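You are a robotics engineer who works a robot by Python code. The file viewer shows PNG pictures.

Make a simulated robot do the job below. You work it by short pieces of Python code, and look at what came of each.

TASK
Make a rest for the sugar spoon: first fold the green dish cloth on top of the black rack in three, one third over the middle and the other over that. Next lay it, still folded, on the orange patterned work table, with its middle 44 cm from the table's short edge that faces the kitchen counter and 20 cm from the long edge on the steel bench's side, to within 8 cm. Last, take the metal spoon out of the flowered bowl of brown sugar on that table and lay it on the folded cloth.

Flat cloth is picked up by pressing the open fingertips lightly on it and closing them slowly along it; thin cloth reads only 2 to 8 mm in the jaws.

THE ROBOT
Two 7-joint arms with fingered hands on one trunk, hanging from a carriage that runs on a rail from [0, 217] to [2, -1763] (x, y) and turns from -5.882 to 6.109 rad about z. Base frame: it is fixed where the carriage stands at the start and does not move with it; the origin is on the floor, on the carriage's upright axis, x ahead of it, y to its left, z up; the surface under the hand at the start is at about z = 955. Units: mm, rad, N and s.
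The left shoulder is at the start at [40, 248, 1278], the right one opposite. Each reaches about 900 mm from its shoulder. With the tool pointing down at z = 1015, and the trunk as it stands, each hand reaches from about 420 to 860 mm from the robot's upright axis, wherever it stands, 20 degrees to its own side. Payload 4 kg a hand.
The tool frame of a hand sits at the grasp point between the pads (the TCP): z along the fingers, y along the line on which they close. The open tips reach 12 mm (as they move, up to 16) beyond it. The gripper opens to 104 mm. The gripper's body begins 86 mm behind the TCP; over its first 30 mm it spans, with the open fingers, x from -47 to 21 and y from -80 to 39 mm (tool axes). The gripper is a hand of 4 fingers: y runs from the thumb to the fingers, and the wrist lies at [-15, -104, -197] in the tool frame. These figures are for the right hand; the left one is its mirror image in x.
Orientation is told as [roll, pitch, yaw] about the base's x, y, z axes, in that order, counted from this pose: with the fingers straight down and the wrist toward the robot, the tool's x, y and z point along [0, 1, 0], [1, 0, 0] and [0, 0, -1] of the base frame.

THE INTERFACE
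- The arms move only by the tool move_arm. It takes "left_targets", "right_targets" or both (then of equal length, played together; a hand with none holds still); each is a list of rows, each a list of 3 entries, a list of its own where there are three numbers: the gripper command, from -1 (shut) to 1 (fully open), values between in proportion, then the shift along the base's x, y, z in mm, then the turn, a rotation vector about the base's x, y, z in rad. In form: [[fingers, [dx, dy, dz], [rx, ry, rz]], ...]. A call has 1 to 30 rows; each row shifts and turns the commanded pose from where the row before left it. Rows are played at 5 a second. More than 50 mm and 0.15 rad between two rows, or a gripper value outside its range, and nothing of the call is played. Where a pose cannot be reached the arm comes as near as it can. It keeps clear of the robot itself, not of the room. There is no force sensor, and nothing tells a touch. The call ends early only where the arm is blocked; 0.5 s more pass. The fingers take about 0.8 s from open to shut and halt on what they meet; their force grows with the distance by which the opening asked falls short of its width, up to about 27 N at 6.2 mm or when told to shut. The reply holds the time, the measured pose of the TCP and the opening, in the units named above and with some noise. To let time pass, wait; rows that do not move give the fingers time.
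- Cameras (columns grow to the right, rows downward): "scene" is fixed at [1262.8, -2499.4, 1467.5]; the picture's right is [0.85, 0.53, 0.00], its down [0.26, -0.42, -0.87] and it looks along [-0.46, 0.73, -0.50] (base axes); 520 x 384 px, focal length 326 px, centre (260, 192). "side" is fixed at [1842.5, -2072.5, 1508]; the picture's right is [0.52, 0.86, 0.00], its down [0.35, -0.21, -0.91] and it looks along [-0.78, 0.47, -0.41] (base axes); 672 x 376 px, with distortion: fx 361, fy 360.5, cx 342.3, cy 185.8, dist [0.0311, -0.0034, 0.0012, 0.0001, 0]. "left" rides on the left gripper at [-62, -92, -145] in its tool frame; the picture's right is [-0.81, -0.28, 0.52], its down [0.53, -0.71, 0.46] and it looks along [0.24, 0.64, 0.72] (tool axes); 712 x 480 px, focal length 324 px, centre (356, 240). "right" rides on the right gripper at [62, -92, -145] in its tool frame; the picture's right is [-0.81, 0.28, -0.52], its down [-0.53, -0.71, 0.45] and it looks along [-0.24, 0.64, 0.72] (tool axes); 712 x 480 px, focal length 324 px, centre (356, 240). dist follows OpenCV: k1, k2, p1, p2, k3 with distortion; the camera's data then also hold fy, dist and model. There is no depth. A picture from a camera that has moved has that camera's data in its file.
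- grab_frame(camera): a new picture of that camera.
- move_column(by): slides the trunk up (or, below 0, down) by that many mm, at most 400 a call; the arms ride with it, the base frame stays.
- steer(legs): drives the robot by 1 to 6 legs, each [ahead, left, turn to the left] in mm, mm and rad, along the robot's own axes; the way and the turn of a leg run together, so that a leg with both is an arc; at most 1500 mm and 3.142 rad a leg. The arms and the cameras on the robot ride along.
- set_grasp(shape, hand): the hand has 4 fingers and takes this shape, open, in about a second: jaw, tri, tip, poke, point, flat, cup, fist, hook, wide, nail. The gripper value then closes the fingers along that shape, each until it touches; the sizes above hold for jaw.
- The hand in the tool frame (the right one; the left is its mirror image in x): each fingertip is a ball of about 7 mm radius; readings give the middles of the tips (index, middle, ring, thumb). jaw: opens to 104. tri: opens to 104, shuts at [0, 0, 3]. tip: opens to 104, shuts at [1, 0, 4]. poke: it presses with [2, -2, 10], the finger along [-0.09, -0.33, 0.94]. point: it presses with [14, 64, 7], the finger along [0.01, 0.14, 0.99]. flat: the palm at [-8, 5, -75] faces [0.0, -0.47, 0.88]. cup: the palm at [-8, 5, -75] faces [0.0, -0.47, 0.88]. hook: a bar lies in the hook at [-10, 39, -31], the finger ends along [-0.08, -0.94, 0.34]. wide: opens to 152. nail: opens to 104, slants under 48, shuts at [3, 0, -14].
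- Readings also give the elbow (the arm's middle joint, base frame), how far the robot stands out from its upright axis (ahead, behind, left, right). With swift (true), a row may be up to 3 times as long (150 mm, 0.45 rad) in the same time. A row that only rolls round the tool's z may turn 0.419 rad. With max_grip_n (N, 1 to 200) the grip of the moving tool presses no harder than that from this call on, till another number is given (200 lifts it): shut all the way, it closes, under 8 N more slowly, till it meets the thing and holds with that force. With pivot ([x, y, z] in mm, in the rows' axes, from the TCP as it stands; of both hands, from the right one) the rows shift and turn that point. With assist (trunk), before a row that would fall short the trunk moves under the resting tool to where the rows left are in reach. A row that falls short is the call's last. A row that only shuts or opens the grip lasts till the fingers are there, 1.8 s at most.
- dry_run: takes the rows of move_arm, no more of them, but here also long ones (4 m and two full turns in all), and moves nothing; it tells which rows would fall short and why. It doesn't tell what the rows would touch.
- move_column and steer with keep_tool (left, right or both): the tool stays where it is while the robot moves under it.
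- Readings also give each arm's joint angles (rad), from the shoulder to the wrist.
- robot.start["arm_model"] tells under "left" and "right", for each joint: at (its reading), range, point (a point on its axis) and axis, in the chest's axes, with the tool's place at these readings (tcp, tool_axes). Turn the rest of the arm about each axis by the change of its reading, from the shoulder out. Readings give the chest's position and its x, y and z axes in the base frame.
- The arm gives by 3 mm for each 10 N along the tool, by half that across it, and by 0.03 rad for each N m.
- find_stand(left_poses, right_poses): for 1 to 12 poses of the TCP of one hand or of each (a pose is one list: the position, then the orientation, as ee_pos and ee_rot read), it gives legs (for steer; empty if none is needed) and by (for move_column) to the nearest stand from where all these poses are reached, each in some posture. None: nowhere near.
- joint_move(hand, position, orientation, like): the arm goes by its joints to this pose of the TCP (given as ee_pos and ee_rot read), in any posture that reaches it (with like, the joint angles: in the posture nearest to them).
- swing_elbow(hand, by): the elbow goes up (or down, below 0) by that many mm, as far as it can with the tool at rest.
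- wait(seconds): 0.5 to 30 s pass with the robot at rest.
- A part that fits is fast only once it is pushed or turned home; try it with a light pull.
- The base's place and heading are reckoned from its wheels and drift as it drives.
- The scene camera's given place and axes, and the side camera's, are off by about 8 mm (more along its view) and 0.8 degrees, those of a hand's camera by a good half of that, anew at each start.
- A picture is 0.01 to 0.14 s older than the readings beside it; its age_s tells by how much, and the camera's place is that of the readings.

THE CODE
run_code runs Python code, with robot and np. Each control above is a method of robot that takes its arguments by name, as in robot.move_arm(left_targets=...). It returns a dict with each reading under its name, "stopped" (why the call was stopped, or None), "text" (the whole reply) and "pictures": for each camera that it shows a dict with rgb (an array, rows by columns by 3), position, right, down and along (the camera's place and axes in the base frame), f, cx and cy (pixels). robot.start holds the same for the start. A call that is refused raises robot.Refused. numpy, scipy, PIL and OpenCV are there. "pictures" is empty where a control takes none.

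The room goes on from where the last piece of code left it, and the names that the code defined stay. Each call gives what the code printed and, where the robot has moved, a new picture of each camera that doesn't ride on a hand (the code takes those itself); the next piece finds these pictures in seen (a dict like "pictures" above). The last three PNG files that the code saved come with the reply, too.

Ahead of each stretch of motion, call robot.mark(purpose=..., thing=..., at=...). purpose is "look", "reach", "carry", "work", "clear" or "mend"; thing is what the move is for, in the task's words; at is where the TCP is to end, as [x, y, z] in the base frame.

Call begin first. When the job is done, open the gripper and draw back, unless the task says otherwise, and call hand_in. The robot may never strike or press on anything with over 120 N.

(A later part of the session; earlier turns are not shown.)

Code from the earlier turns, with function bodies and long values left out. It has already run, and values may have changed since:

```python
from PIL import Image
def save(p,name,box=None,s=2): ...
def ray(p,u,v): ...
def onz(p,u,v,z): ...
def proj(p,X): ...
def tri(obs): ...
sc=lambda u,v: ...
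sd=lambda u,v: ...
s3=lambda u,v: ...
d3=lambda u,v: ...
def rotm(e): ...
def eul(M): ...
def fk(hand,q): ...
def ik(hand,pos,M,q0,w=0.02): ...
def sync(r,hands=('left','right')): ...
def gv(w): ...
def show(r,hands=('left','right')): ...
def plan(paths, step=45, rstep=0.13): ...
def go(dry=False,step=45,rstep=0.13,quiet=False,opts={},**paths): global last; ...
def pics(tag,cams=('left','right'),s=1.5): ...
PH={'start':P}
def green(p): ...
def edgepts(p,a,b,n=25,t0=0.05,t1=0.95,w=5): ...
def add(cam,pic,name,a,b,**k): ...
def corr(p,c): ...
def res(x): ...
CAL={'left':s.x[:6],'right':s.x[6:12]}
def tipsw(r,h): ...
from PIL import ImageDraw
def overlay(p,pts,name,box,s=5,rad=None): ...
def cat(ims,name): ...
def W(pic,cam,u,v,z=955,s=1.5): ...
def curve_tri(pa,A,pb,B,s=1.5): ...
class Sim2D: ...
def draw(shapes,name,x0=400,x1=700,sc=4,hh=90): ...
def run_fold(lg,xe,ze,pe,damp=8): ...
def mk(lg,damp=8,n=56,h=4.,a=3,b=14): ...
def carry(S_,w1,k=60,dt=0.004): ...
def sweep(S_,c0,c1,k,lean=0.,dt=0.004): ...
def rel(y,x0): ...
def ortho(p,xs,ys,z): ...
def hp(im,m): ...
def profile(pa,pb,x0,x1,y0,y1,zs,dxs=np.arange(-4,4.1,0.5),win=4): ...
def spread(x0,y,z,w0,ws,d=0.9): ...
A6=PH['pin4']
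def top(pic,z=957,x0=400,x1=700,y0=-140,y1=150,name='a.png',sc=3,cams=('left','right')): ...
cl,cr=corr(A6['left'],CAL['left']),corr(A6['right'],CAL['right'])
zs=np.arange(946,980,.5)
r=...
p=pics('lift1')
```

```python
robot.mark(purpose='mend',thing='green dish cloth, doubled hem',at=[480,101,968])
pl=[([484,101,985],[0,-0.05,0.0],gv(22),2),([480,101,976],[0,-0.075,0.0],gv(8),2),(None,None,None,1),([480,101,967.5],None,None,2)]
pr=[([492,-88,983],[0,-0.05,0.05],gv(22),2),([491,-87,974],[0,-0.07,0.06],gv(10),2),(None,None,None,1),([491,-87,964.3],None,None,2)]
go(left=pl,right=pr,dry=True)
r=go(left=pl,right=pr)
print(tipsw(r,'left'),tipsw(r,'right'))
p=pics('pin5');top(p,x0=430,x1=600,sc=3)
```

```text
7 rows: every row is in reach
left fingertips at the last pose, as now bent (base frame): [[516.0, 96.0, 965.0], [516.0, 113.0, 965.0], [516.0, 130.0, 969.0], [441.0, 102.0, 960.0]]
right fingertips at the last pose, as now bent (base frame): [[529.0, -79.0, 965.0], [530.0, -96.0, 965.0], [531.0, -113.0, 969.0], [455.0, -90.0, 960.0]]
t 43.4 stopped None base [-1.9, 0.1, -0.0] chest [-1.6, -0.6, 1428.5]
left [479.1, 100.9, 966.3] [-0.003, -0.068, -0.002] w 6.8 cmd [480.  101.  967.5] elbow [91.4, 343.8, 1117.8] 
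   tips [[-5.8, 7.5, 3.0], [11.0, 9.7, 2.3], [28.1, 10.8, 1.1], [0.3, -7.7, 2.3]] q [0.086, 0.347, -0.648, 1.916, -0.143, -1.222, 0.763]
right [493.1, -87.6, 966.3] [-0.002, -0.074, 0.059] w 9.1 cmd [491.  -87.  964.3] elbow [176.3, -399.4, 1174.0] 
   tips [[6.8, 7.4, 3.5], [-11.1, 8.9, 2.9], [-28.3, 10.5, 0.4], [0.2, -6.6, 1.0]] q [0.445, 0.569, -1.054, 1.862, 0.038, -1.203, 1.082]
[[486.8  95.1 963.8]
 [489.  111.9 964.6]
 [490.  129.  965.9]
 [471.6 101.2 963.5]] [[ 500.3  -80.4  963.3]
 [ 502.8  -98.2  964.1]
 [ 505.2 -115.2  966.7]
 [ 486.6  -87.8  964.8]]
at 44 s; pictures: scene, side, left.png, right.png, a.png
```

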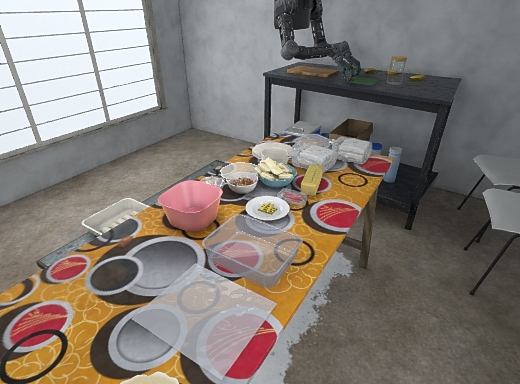

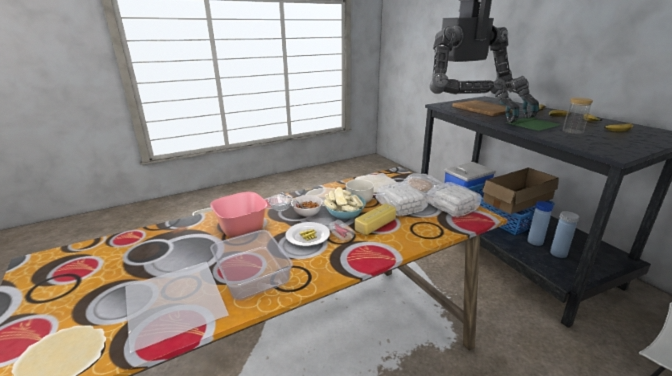

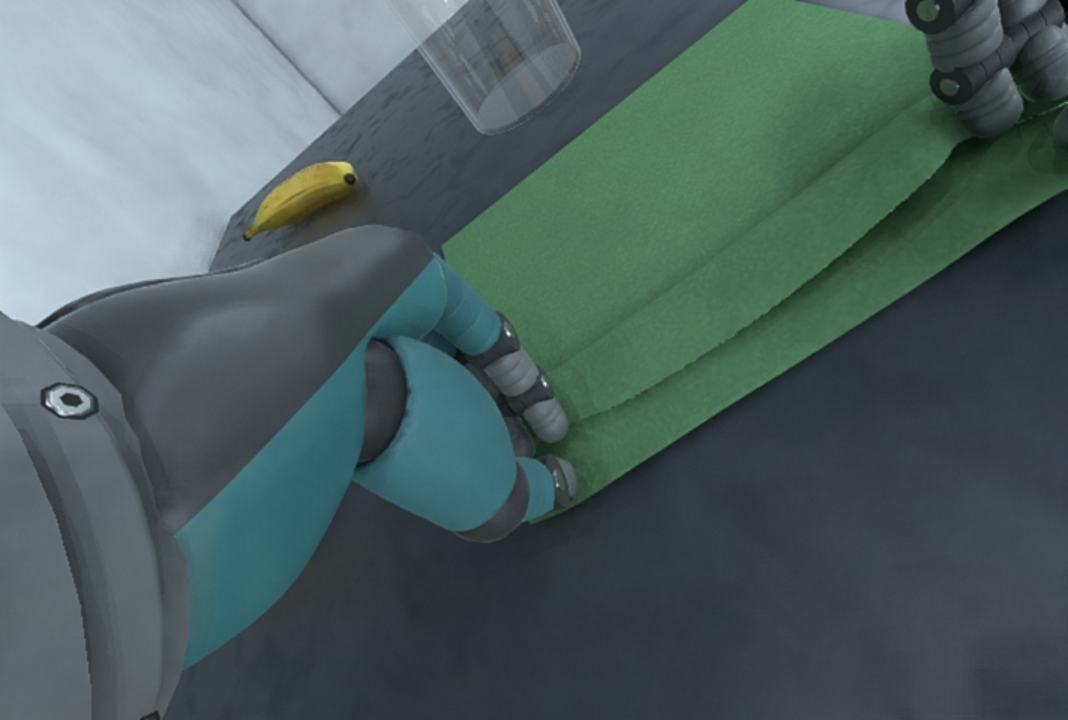

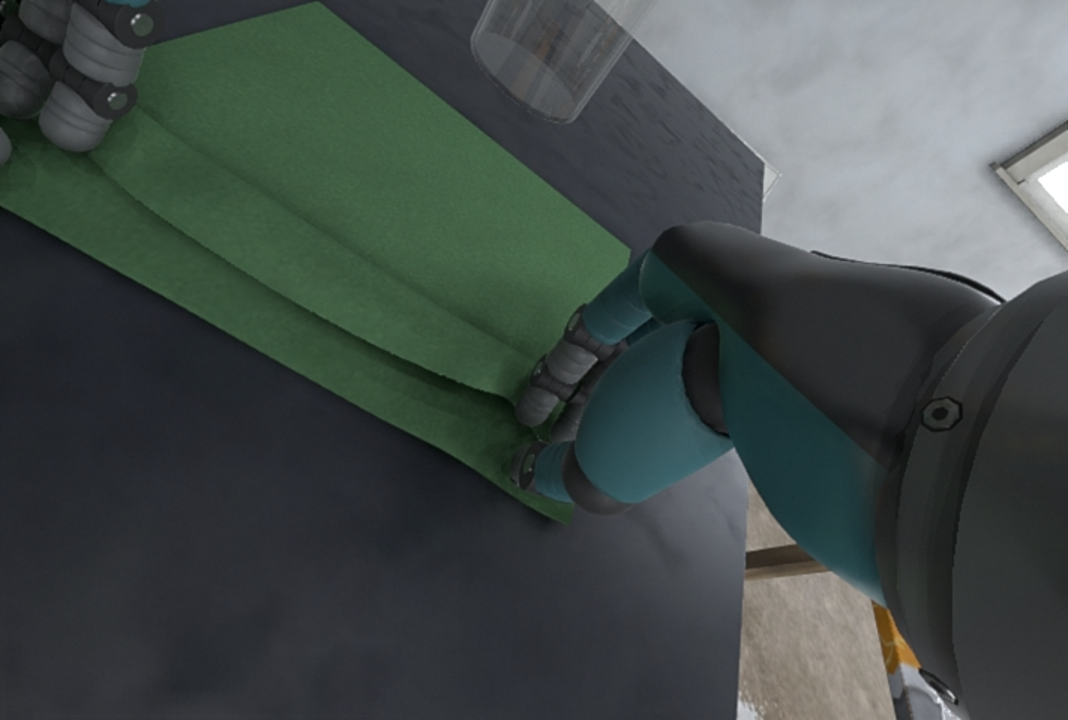

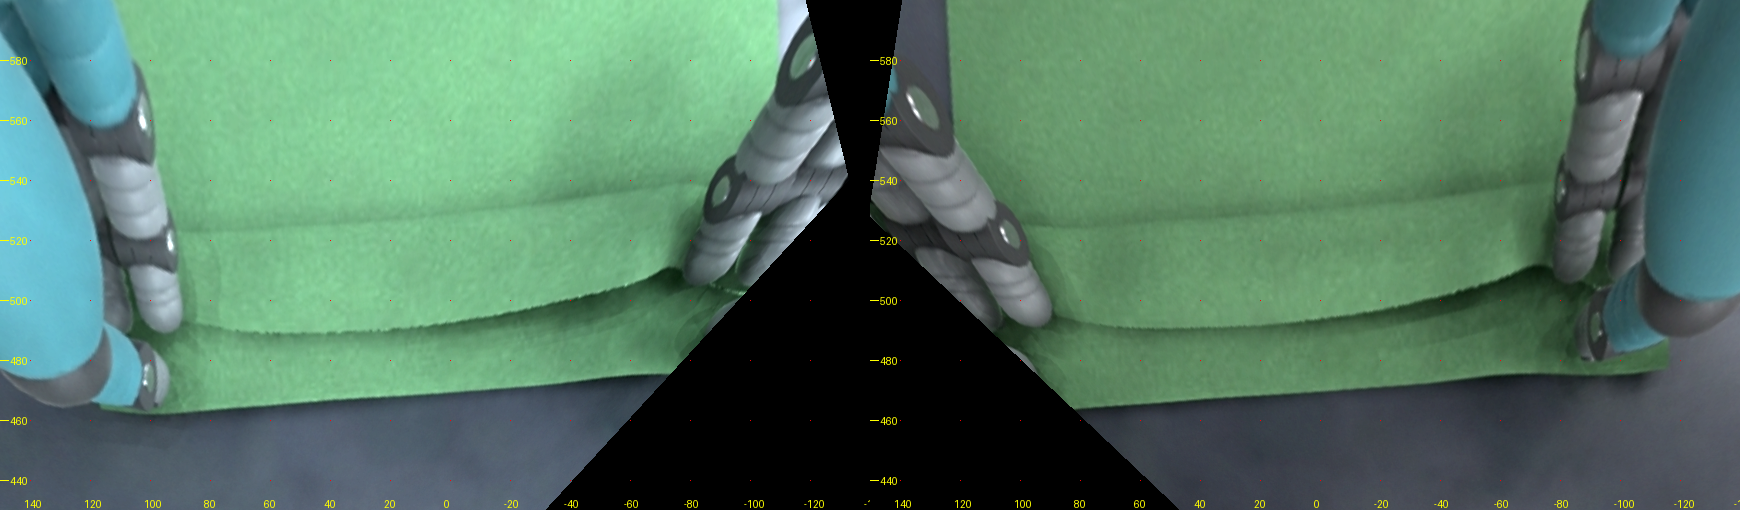

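```python
def spread(x0,y,z,w0,ws,d=1.7,yaw=0,dy=0):
    return [([x0+(w-w0)/2+0.5,y+dy*(w-w0)/2,z],[0,-d/(w+15),yaw],gv(w),1) for w in ws]
r=go(left=spread(480,101,966.7,8,[13,18,23]),right=spread(491,-87,964.0,10,[15,20,25],yaw=0.06,dy=0.06))
print(tipsw(r,'left'),tipsw(r,'right'))
p=pics('pin6');top(p,x0=430,x1=700,sc=3)
```

```text
t 45.1 stopped None base [-1.9, 0.1, -0.0] chest [-1.3, -0.3, 1428.4]
left [486.3, 99.6, 968.4] [-0.007, -0.049, -0.003] w 31.7 cmd [488.  101.  966.7] elbow [99.4, 337.8, 1119.8] 
   tips [[-5.9, 22.4, 3.3], [10.7, 21.8, 3.8], [27.2, 18.5, 1.1], [-0.4, -25.9, 3.7]] q [0.113, 0.333, -0.641, 1.89, -0.108, -1.234, 0.742]
right [502.2, -84.6, 969.0] [0.001, -0.051, 0.061] w 31.6 cmd [499.  -86.5 964. ] elbow [182.8, -393.5, 1176.3] 
   tips [[6.5, 20.0, 3.2], [-12.1, 18.8, 3.6], [-28.3, 18.8, 0.6], [0.0, -24.8, 1.9]] q [0.468, 0.552, -1.044, 1.833, 0.086, -1.208, 1.052]
[[508.8  93.6 966.2]
 [508.3 110.2 965.6]
 [504.9 126.7 968. ]
 [460.6  99.3 963.4]] [[ 521.9  -76.9  966.8]
 [ 521.9  -95.5  966.4]
 [ 522.7 -111.7  969.3]
 [ 477.6  -86.1  965.8]]
at 47 s; pictures: scene, side, left.png, right.png, a.png
```

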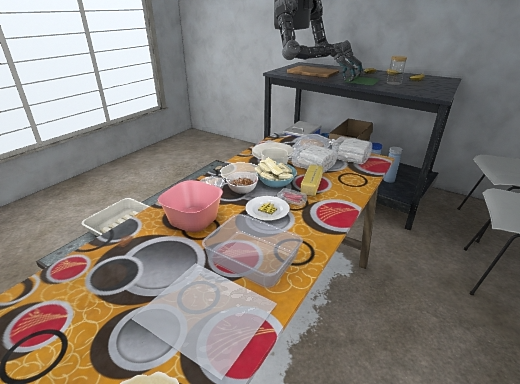

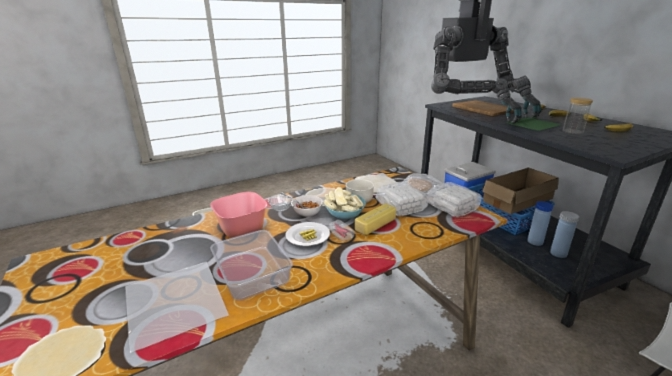

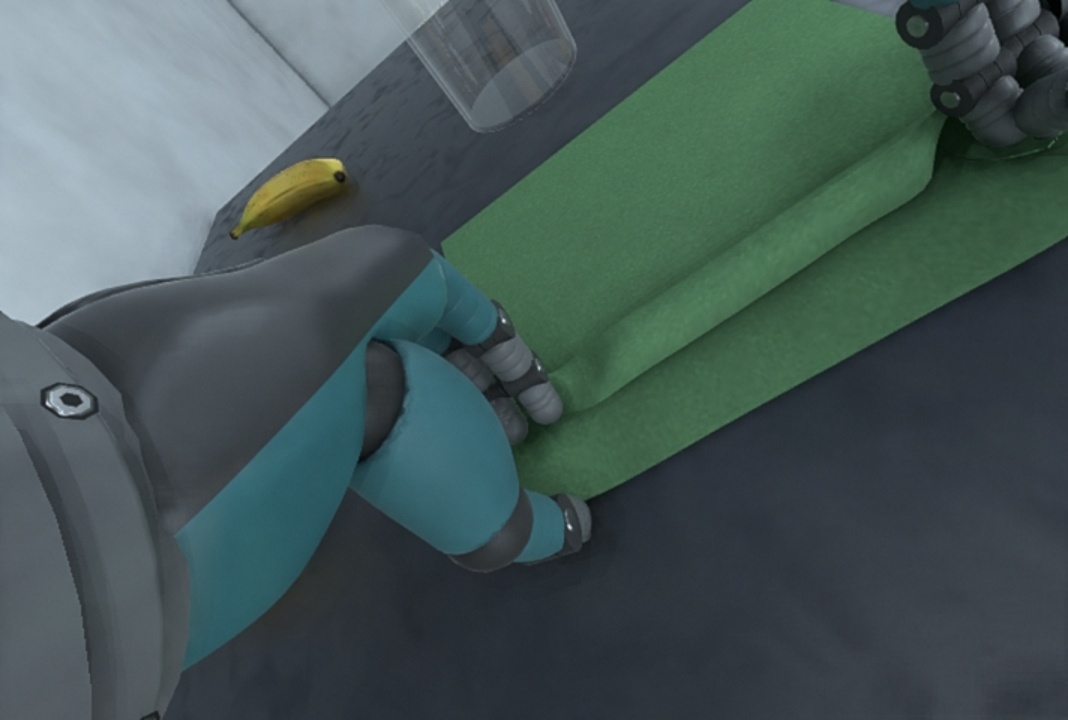

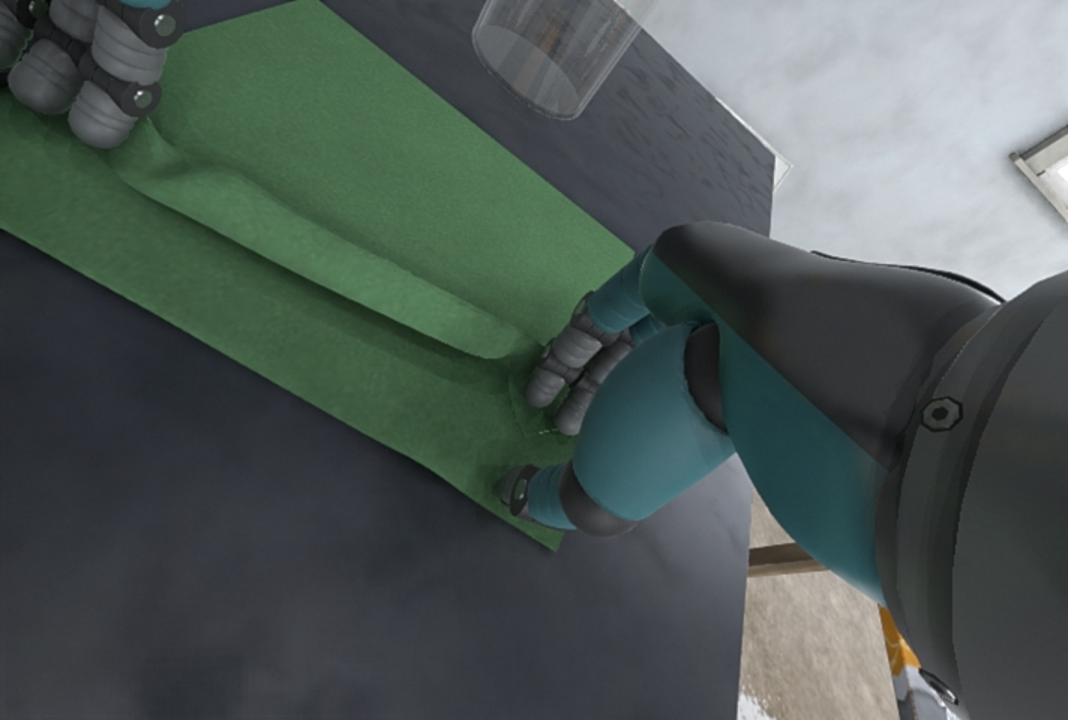

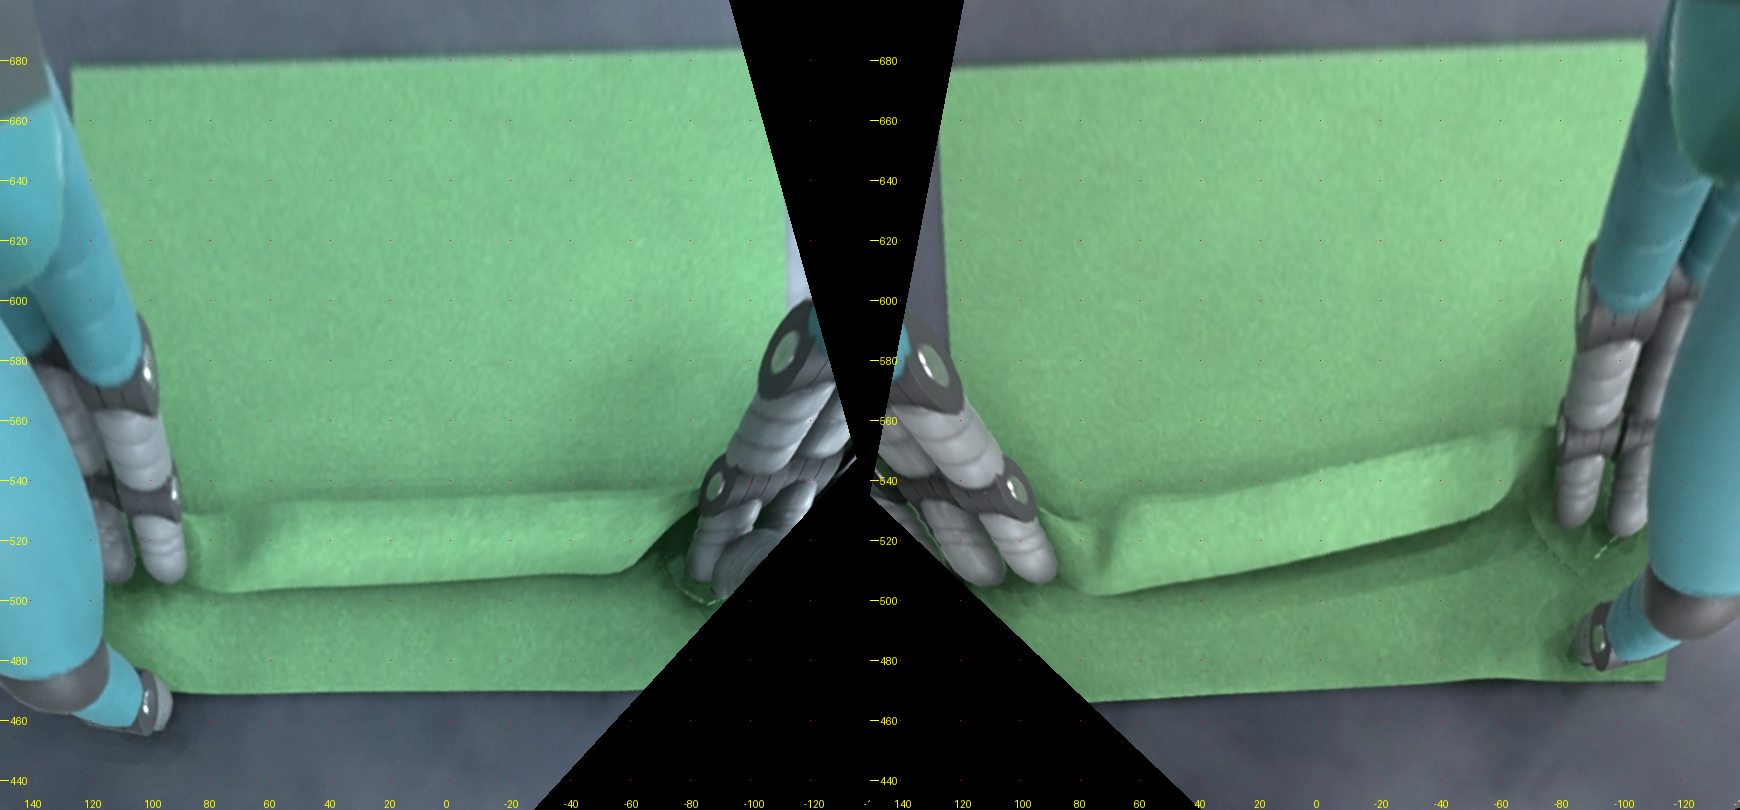

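```python
p=pics('pin7');top(p,x0=430,x1=700,sc=3)
```

```text
at 47 s; pictures: left.png, right.png, a.png
```

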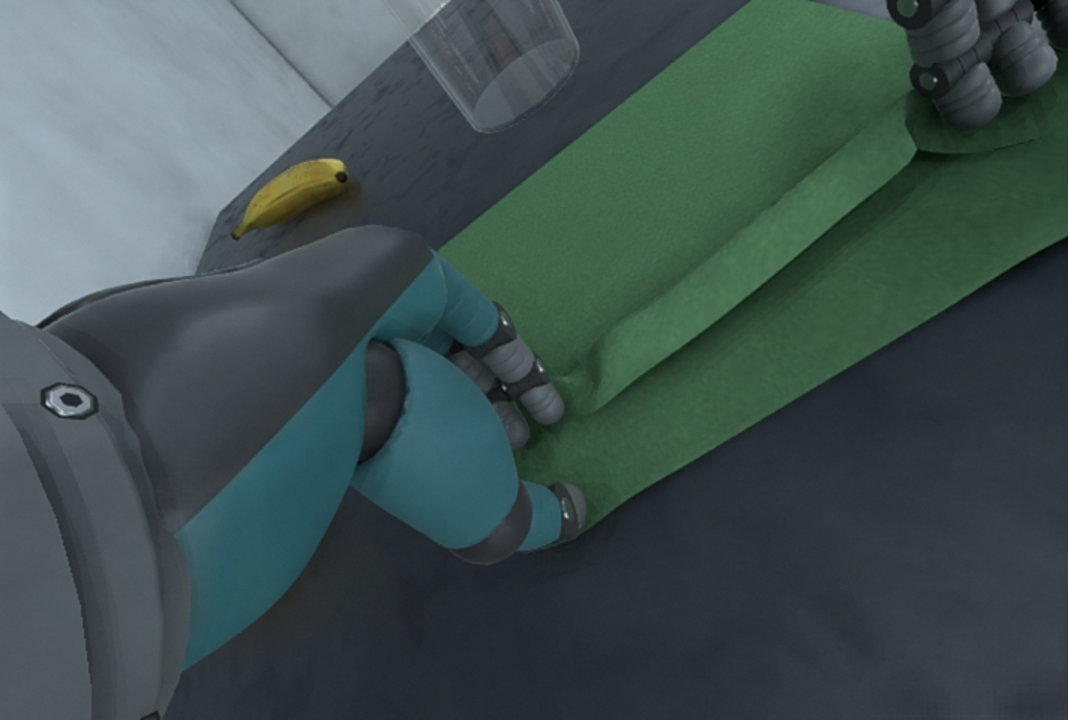

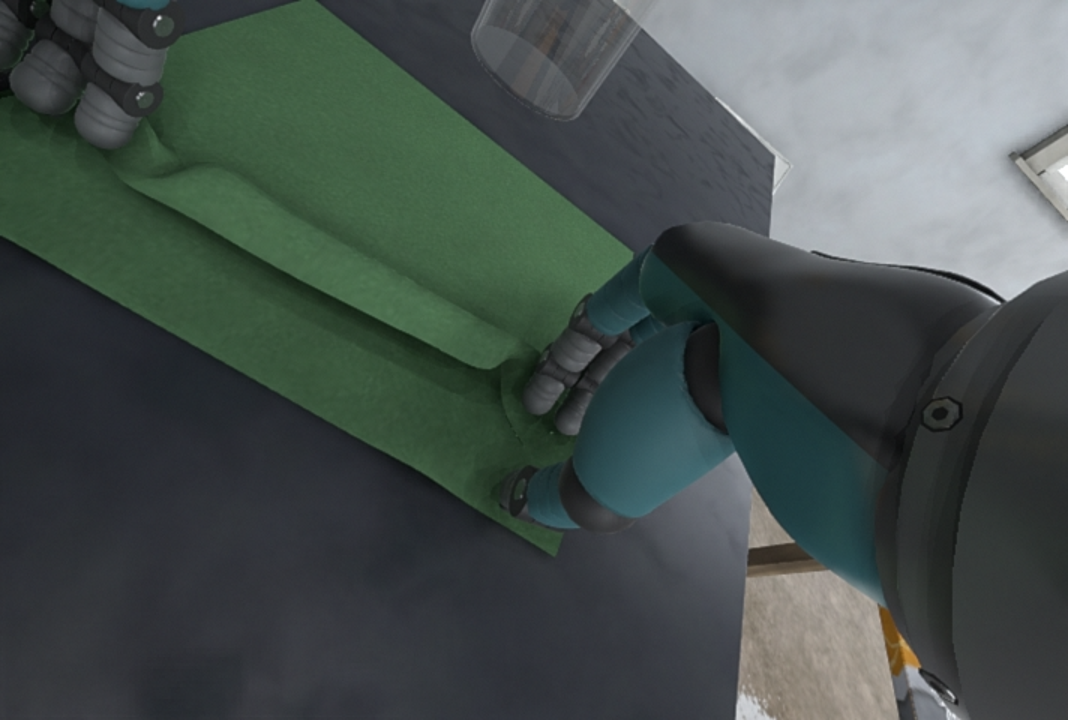

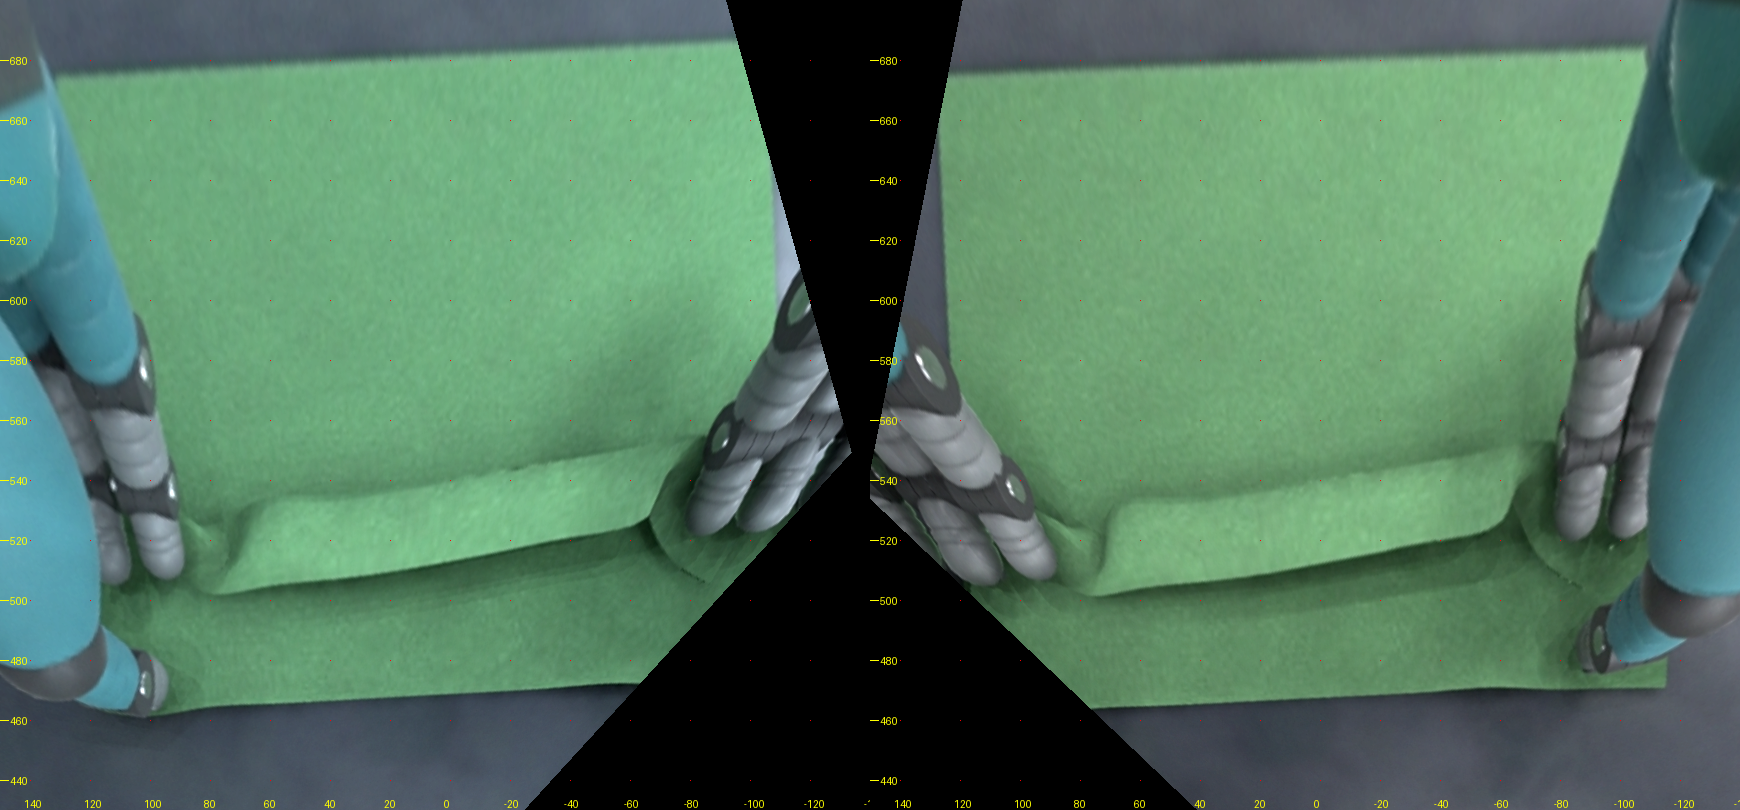

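```python
r=go(left=spread(489,101,966.7,23,[29,35,41,47,53]),right=spread(500,-86.5,964.0,25,[31,37,43,49,55],yaw=0.06,dy=0.06))
print(tipsw(r,'left'),tipsw(r,'right'))
import time
time.sleep(1.0)
p=pics('pin8');top(p,x0=430,x1=700,sc=3)
```

```text
t 48.7 stopped None base [-1.9, 0.1, -0.0] chest [0.6, -0.2, 1428.5]
left [503.3, 100.5, 967.6] [-0.005, -0.019, -0.002] w 55.7 cmd [504.5 101.  966.7] elbow [116.3, 326.9, 1122.3] 
   tips [[-6.4, 32.0, 4.2], [11.5, 33.0, 2.8], [27.6, 31.5, 0.9], [-0.6, -39.1, 2.8]] q [0.166, 0.311, -0.628, 1.826, -0.063, -1.246, 0.712]
right [515.8, -84.8, 967.1] [0.001, -0.024, 0.057] w 53.0 cmd [515.5 -85.6 964. ] elbow [197.6, -386.7, 1181.8] 
   tips [[5.5, 28.2, 3.2], [-10.6, 31.6, 2.9], [-28.8, 30.5, 0.7], [0.2, -37.8, 2.9]] q [0.513, 0.529, -1.049, 1.773, 0.14, -1.204, 1.031]
[[535.4  94.  964. ]
 [536.4 111.9 965.4]
 [534.9 128.  967.2]
 [464.3 100.  964.1]] [[ 543.7  -77.7  964.6]
 [ 548.   -93.6  964.9]
 [ 547.9 -111.8  967.1]
 [ 478.1  -86.7  963.3]]
at 50 s; pictures: scene, side, left.png, right.png, a.png
```

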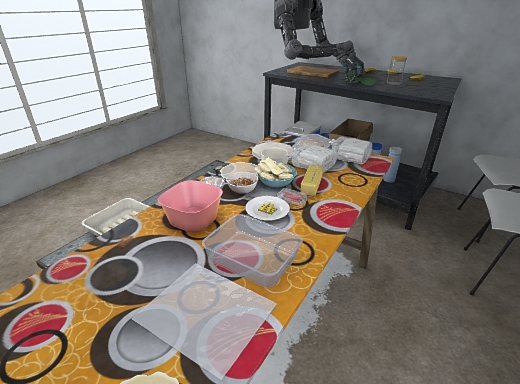

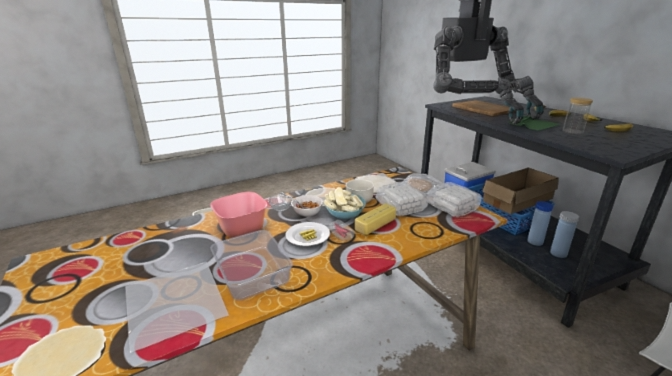

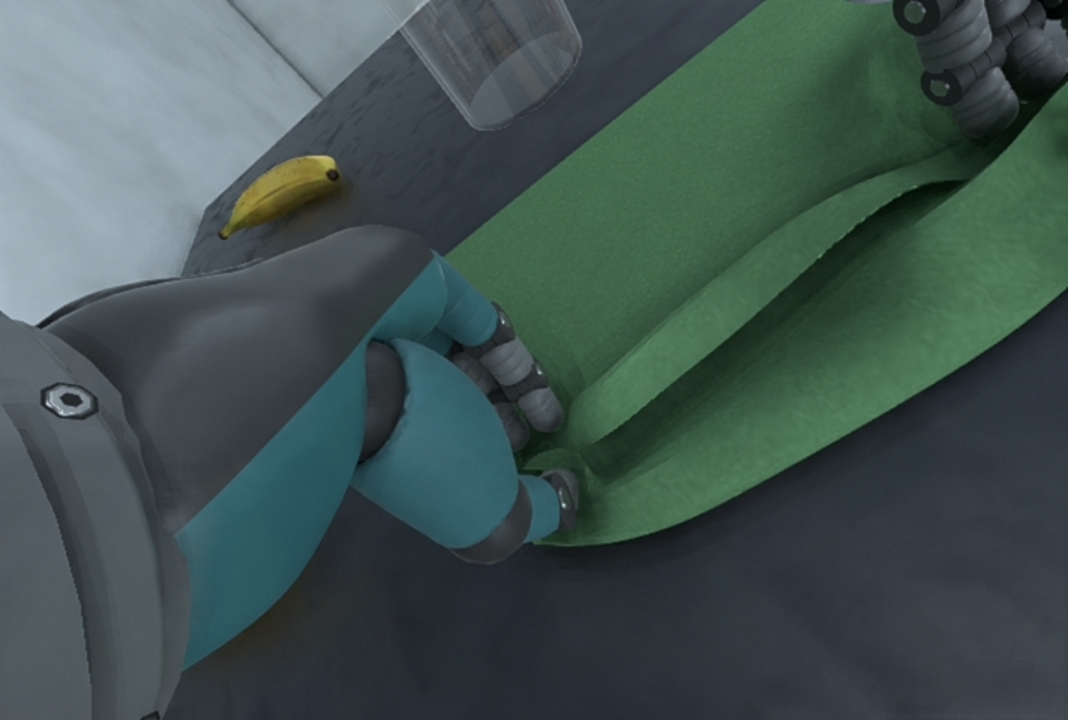

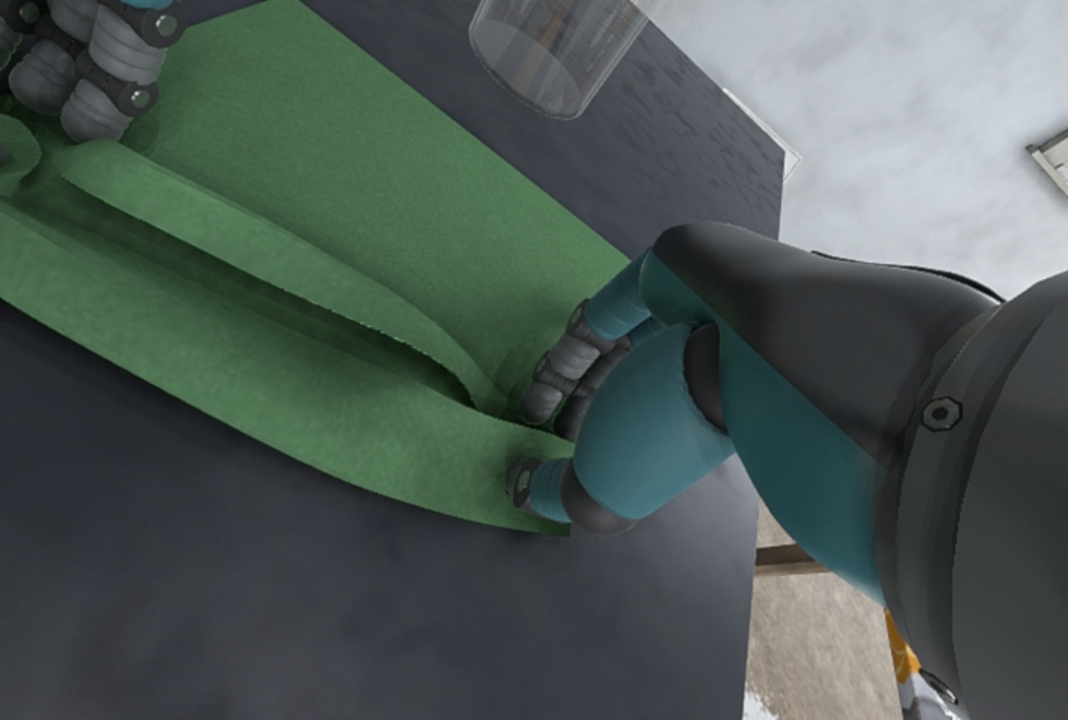

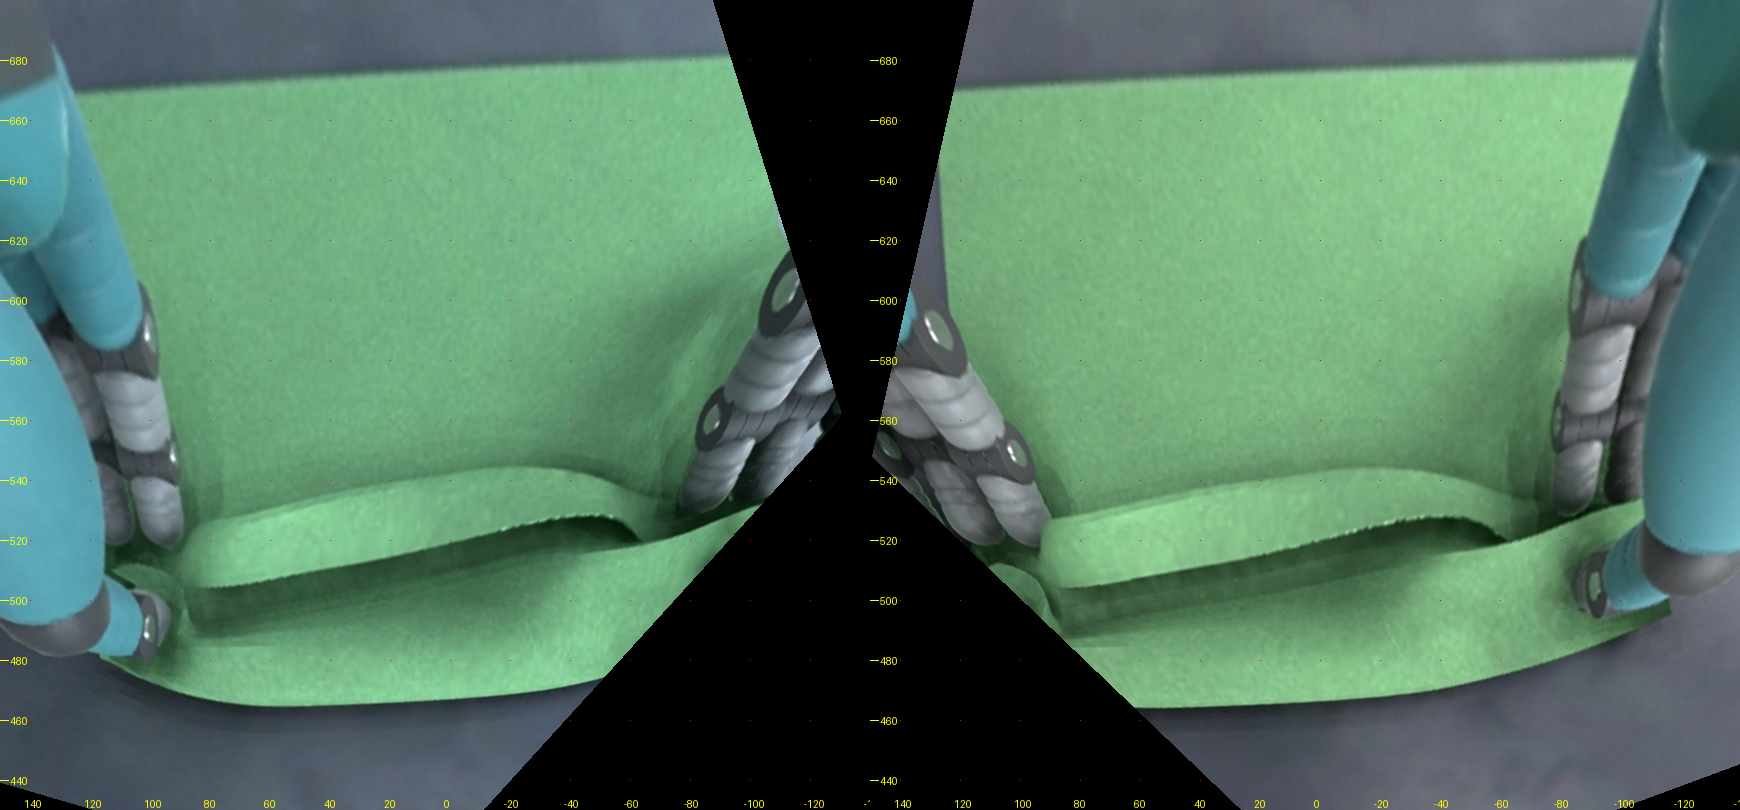

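```python
p=pics('pin9');top(p,x0=430,x1=700,sc=3)
```

```text
at 50 s; pictures: left.png, right.png, a.png
```

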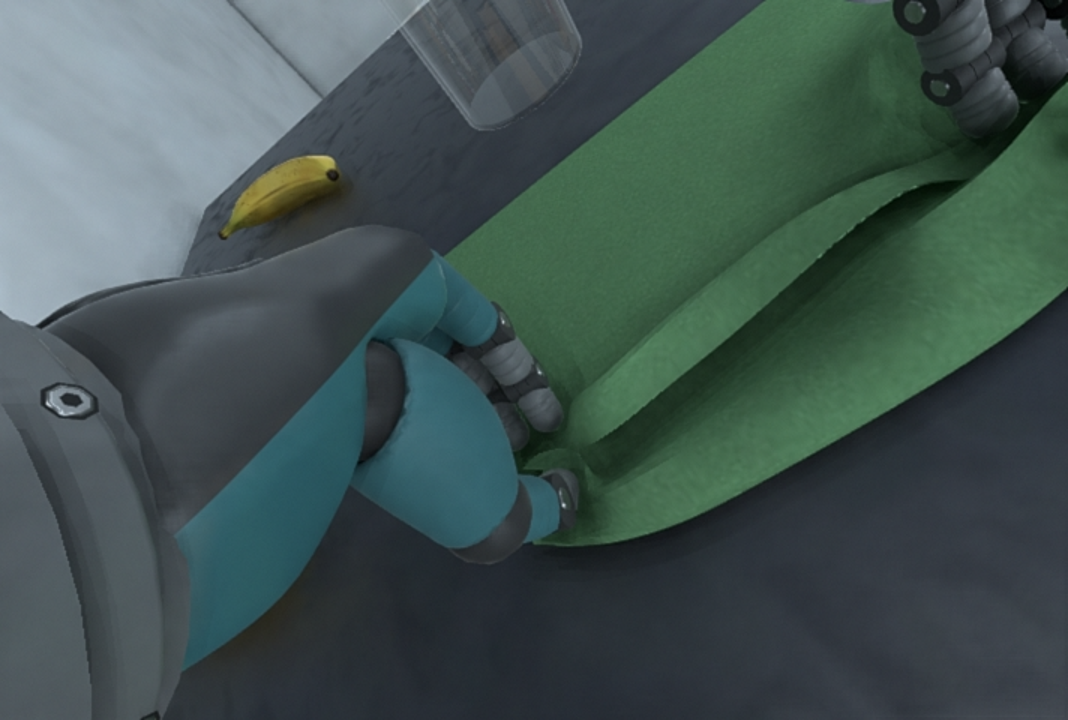

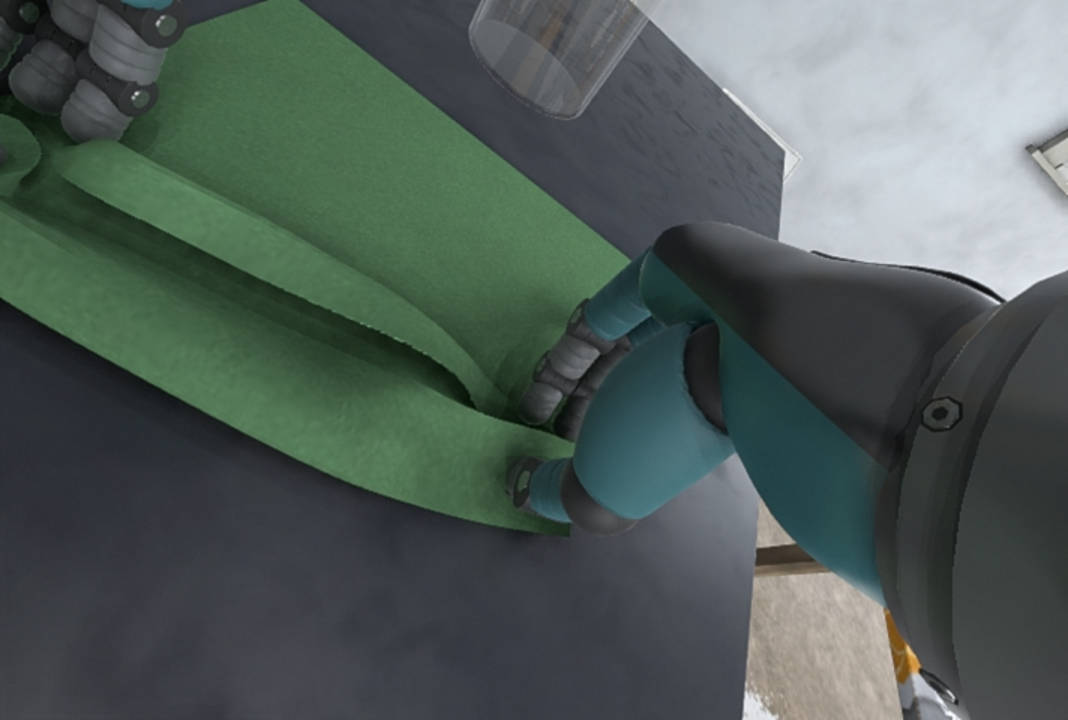

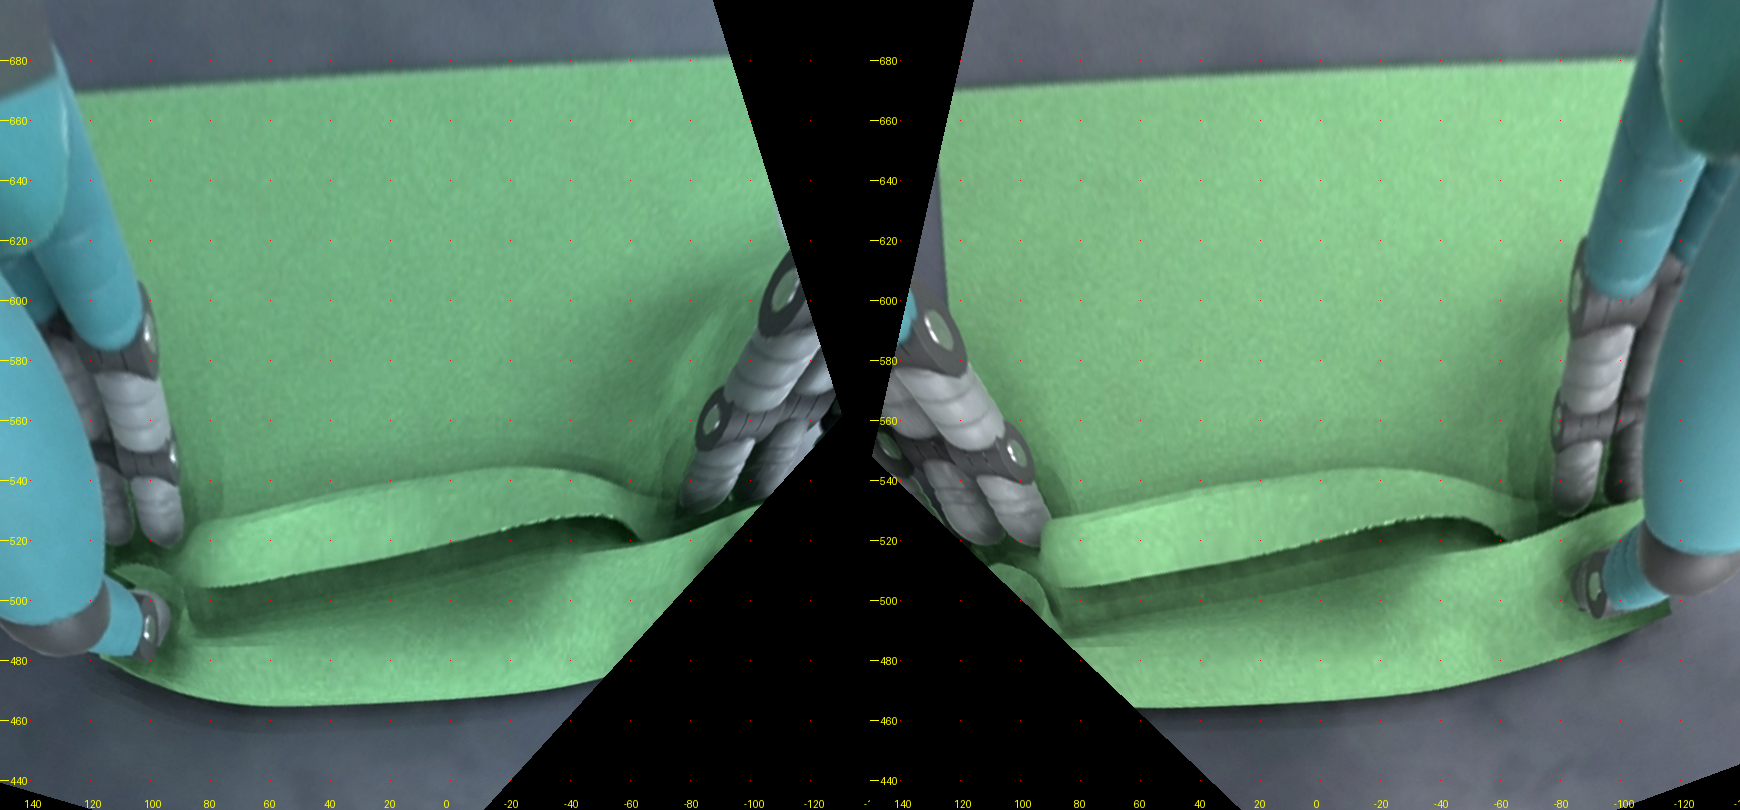

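```python
pl=[(None,None,gv(57),2)]+spread(506.5,101,966.7,57,[63,69,75,81,87,93])+[([526,101,975],None,gv(98),1),([530,102,995],[0,0,0],gv(102),1)]
pr=[(None,None,gv(59),2)]+spread(517.5,-85.6,964.0,59,[65,71,77,83,89,95],yaw=0.06,dy=0.06)+[([537,-84.5,973],None,gv(99),1),([540,-86,993],[0,0,0.04],gv(103),1)]
r=go(left=pl,right=pr)
print(tipsw(r,'left'),tipsw(r,'right'))
p=pics('pin10');top(p,x0=430,x1=700,sc=3)
```

```text
t 52.8 stopped None base [-1.9, 0.1, -0.0] chest [0.3, -0.1, 1428.3]
left [528.8, 103.0, 993.5] [0.001, 0.003, 0.0] w 97.7 cmd [530. 102. 995.] elbow [148.0, 322.3, 1131.0] 
   tips [[-6.1, 58.2, 3.1], [11.0, 57.8, 3.5], [28.3, 58.7, 0.0], [0.1, -59.5, 2.8]] q [0.264, 0.291, -0.618, 1.792, 0.003, -1.319, 0.674]
right [540.6, -85.5, 995.7] [0.002, 0.0, 0.042] w 97.8 cmd [540. -86. 993.] elbow [215.7, -379.7, 1186.8] 
   tips [[7.6, 57.6, 2.8], [-10.3, 58.5, 3.6], [-27.4, 58.9, -0.6], [0.0, -58.5, 2.4]] q [0.578, 0.499, -1.007, 1.744, 0.223, -1.262, 0.976]
[[587.   96.9 990.2]
 [586.6 114.  989.8]
 [587.5 131.3 993.4]
 [469.3 103.1 990.9]] [[ 597.8  -75.5  992.9]
 [ 599.5  -93.3  992.1]
 [ 600.6 -110.4  996.2]
 [ 482.2  -88.   993.3]]
at 53 s; pictures: scene, side, left.png, right.png, a.png
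```

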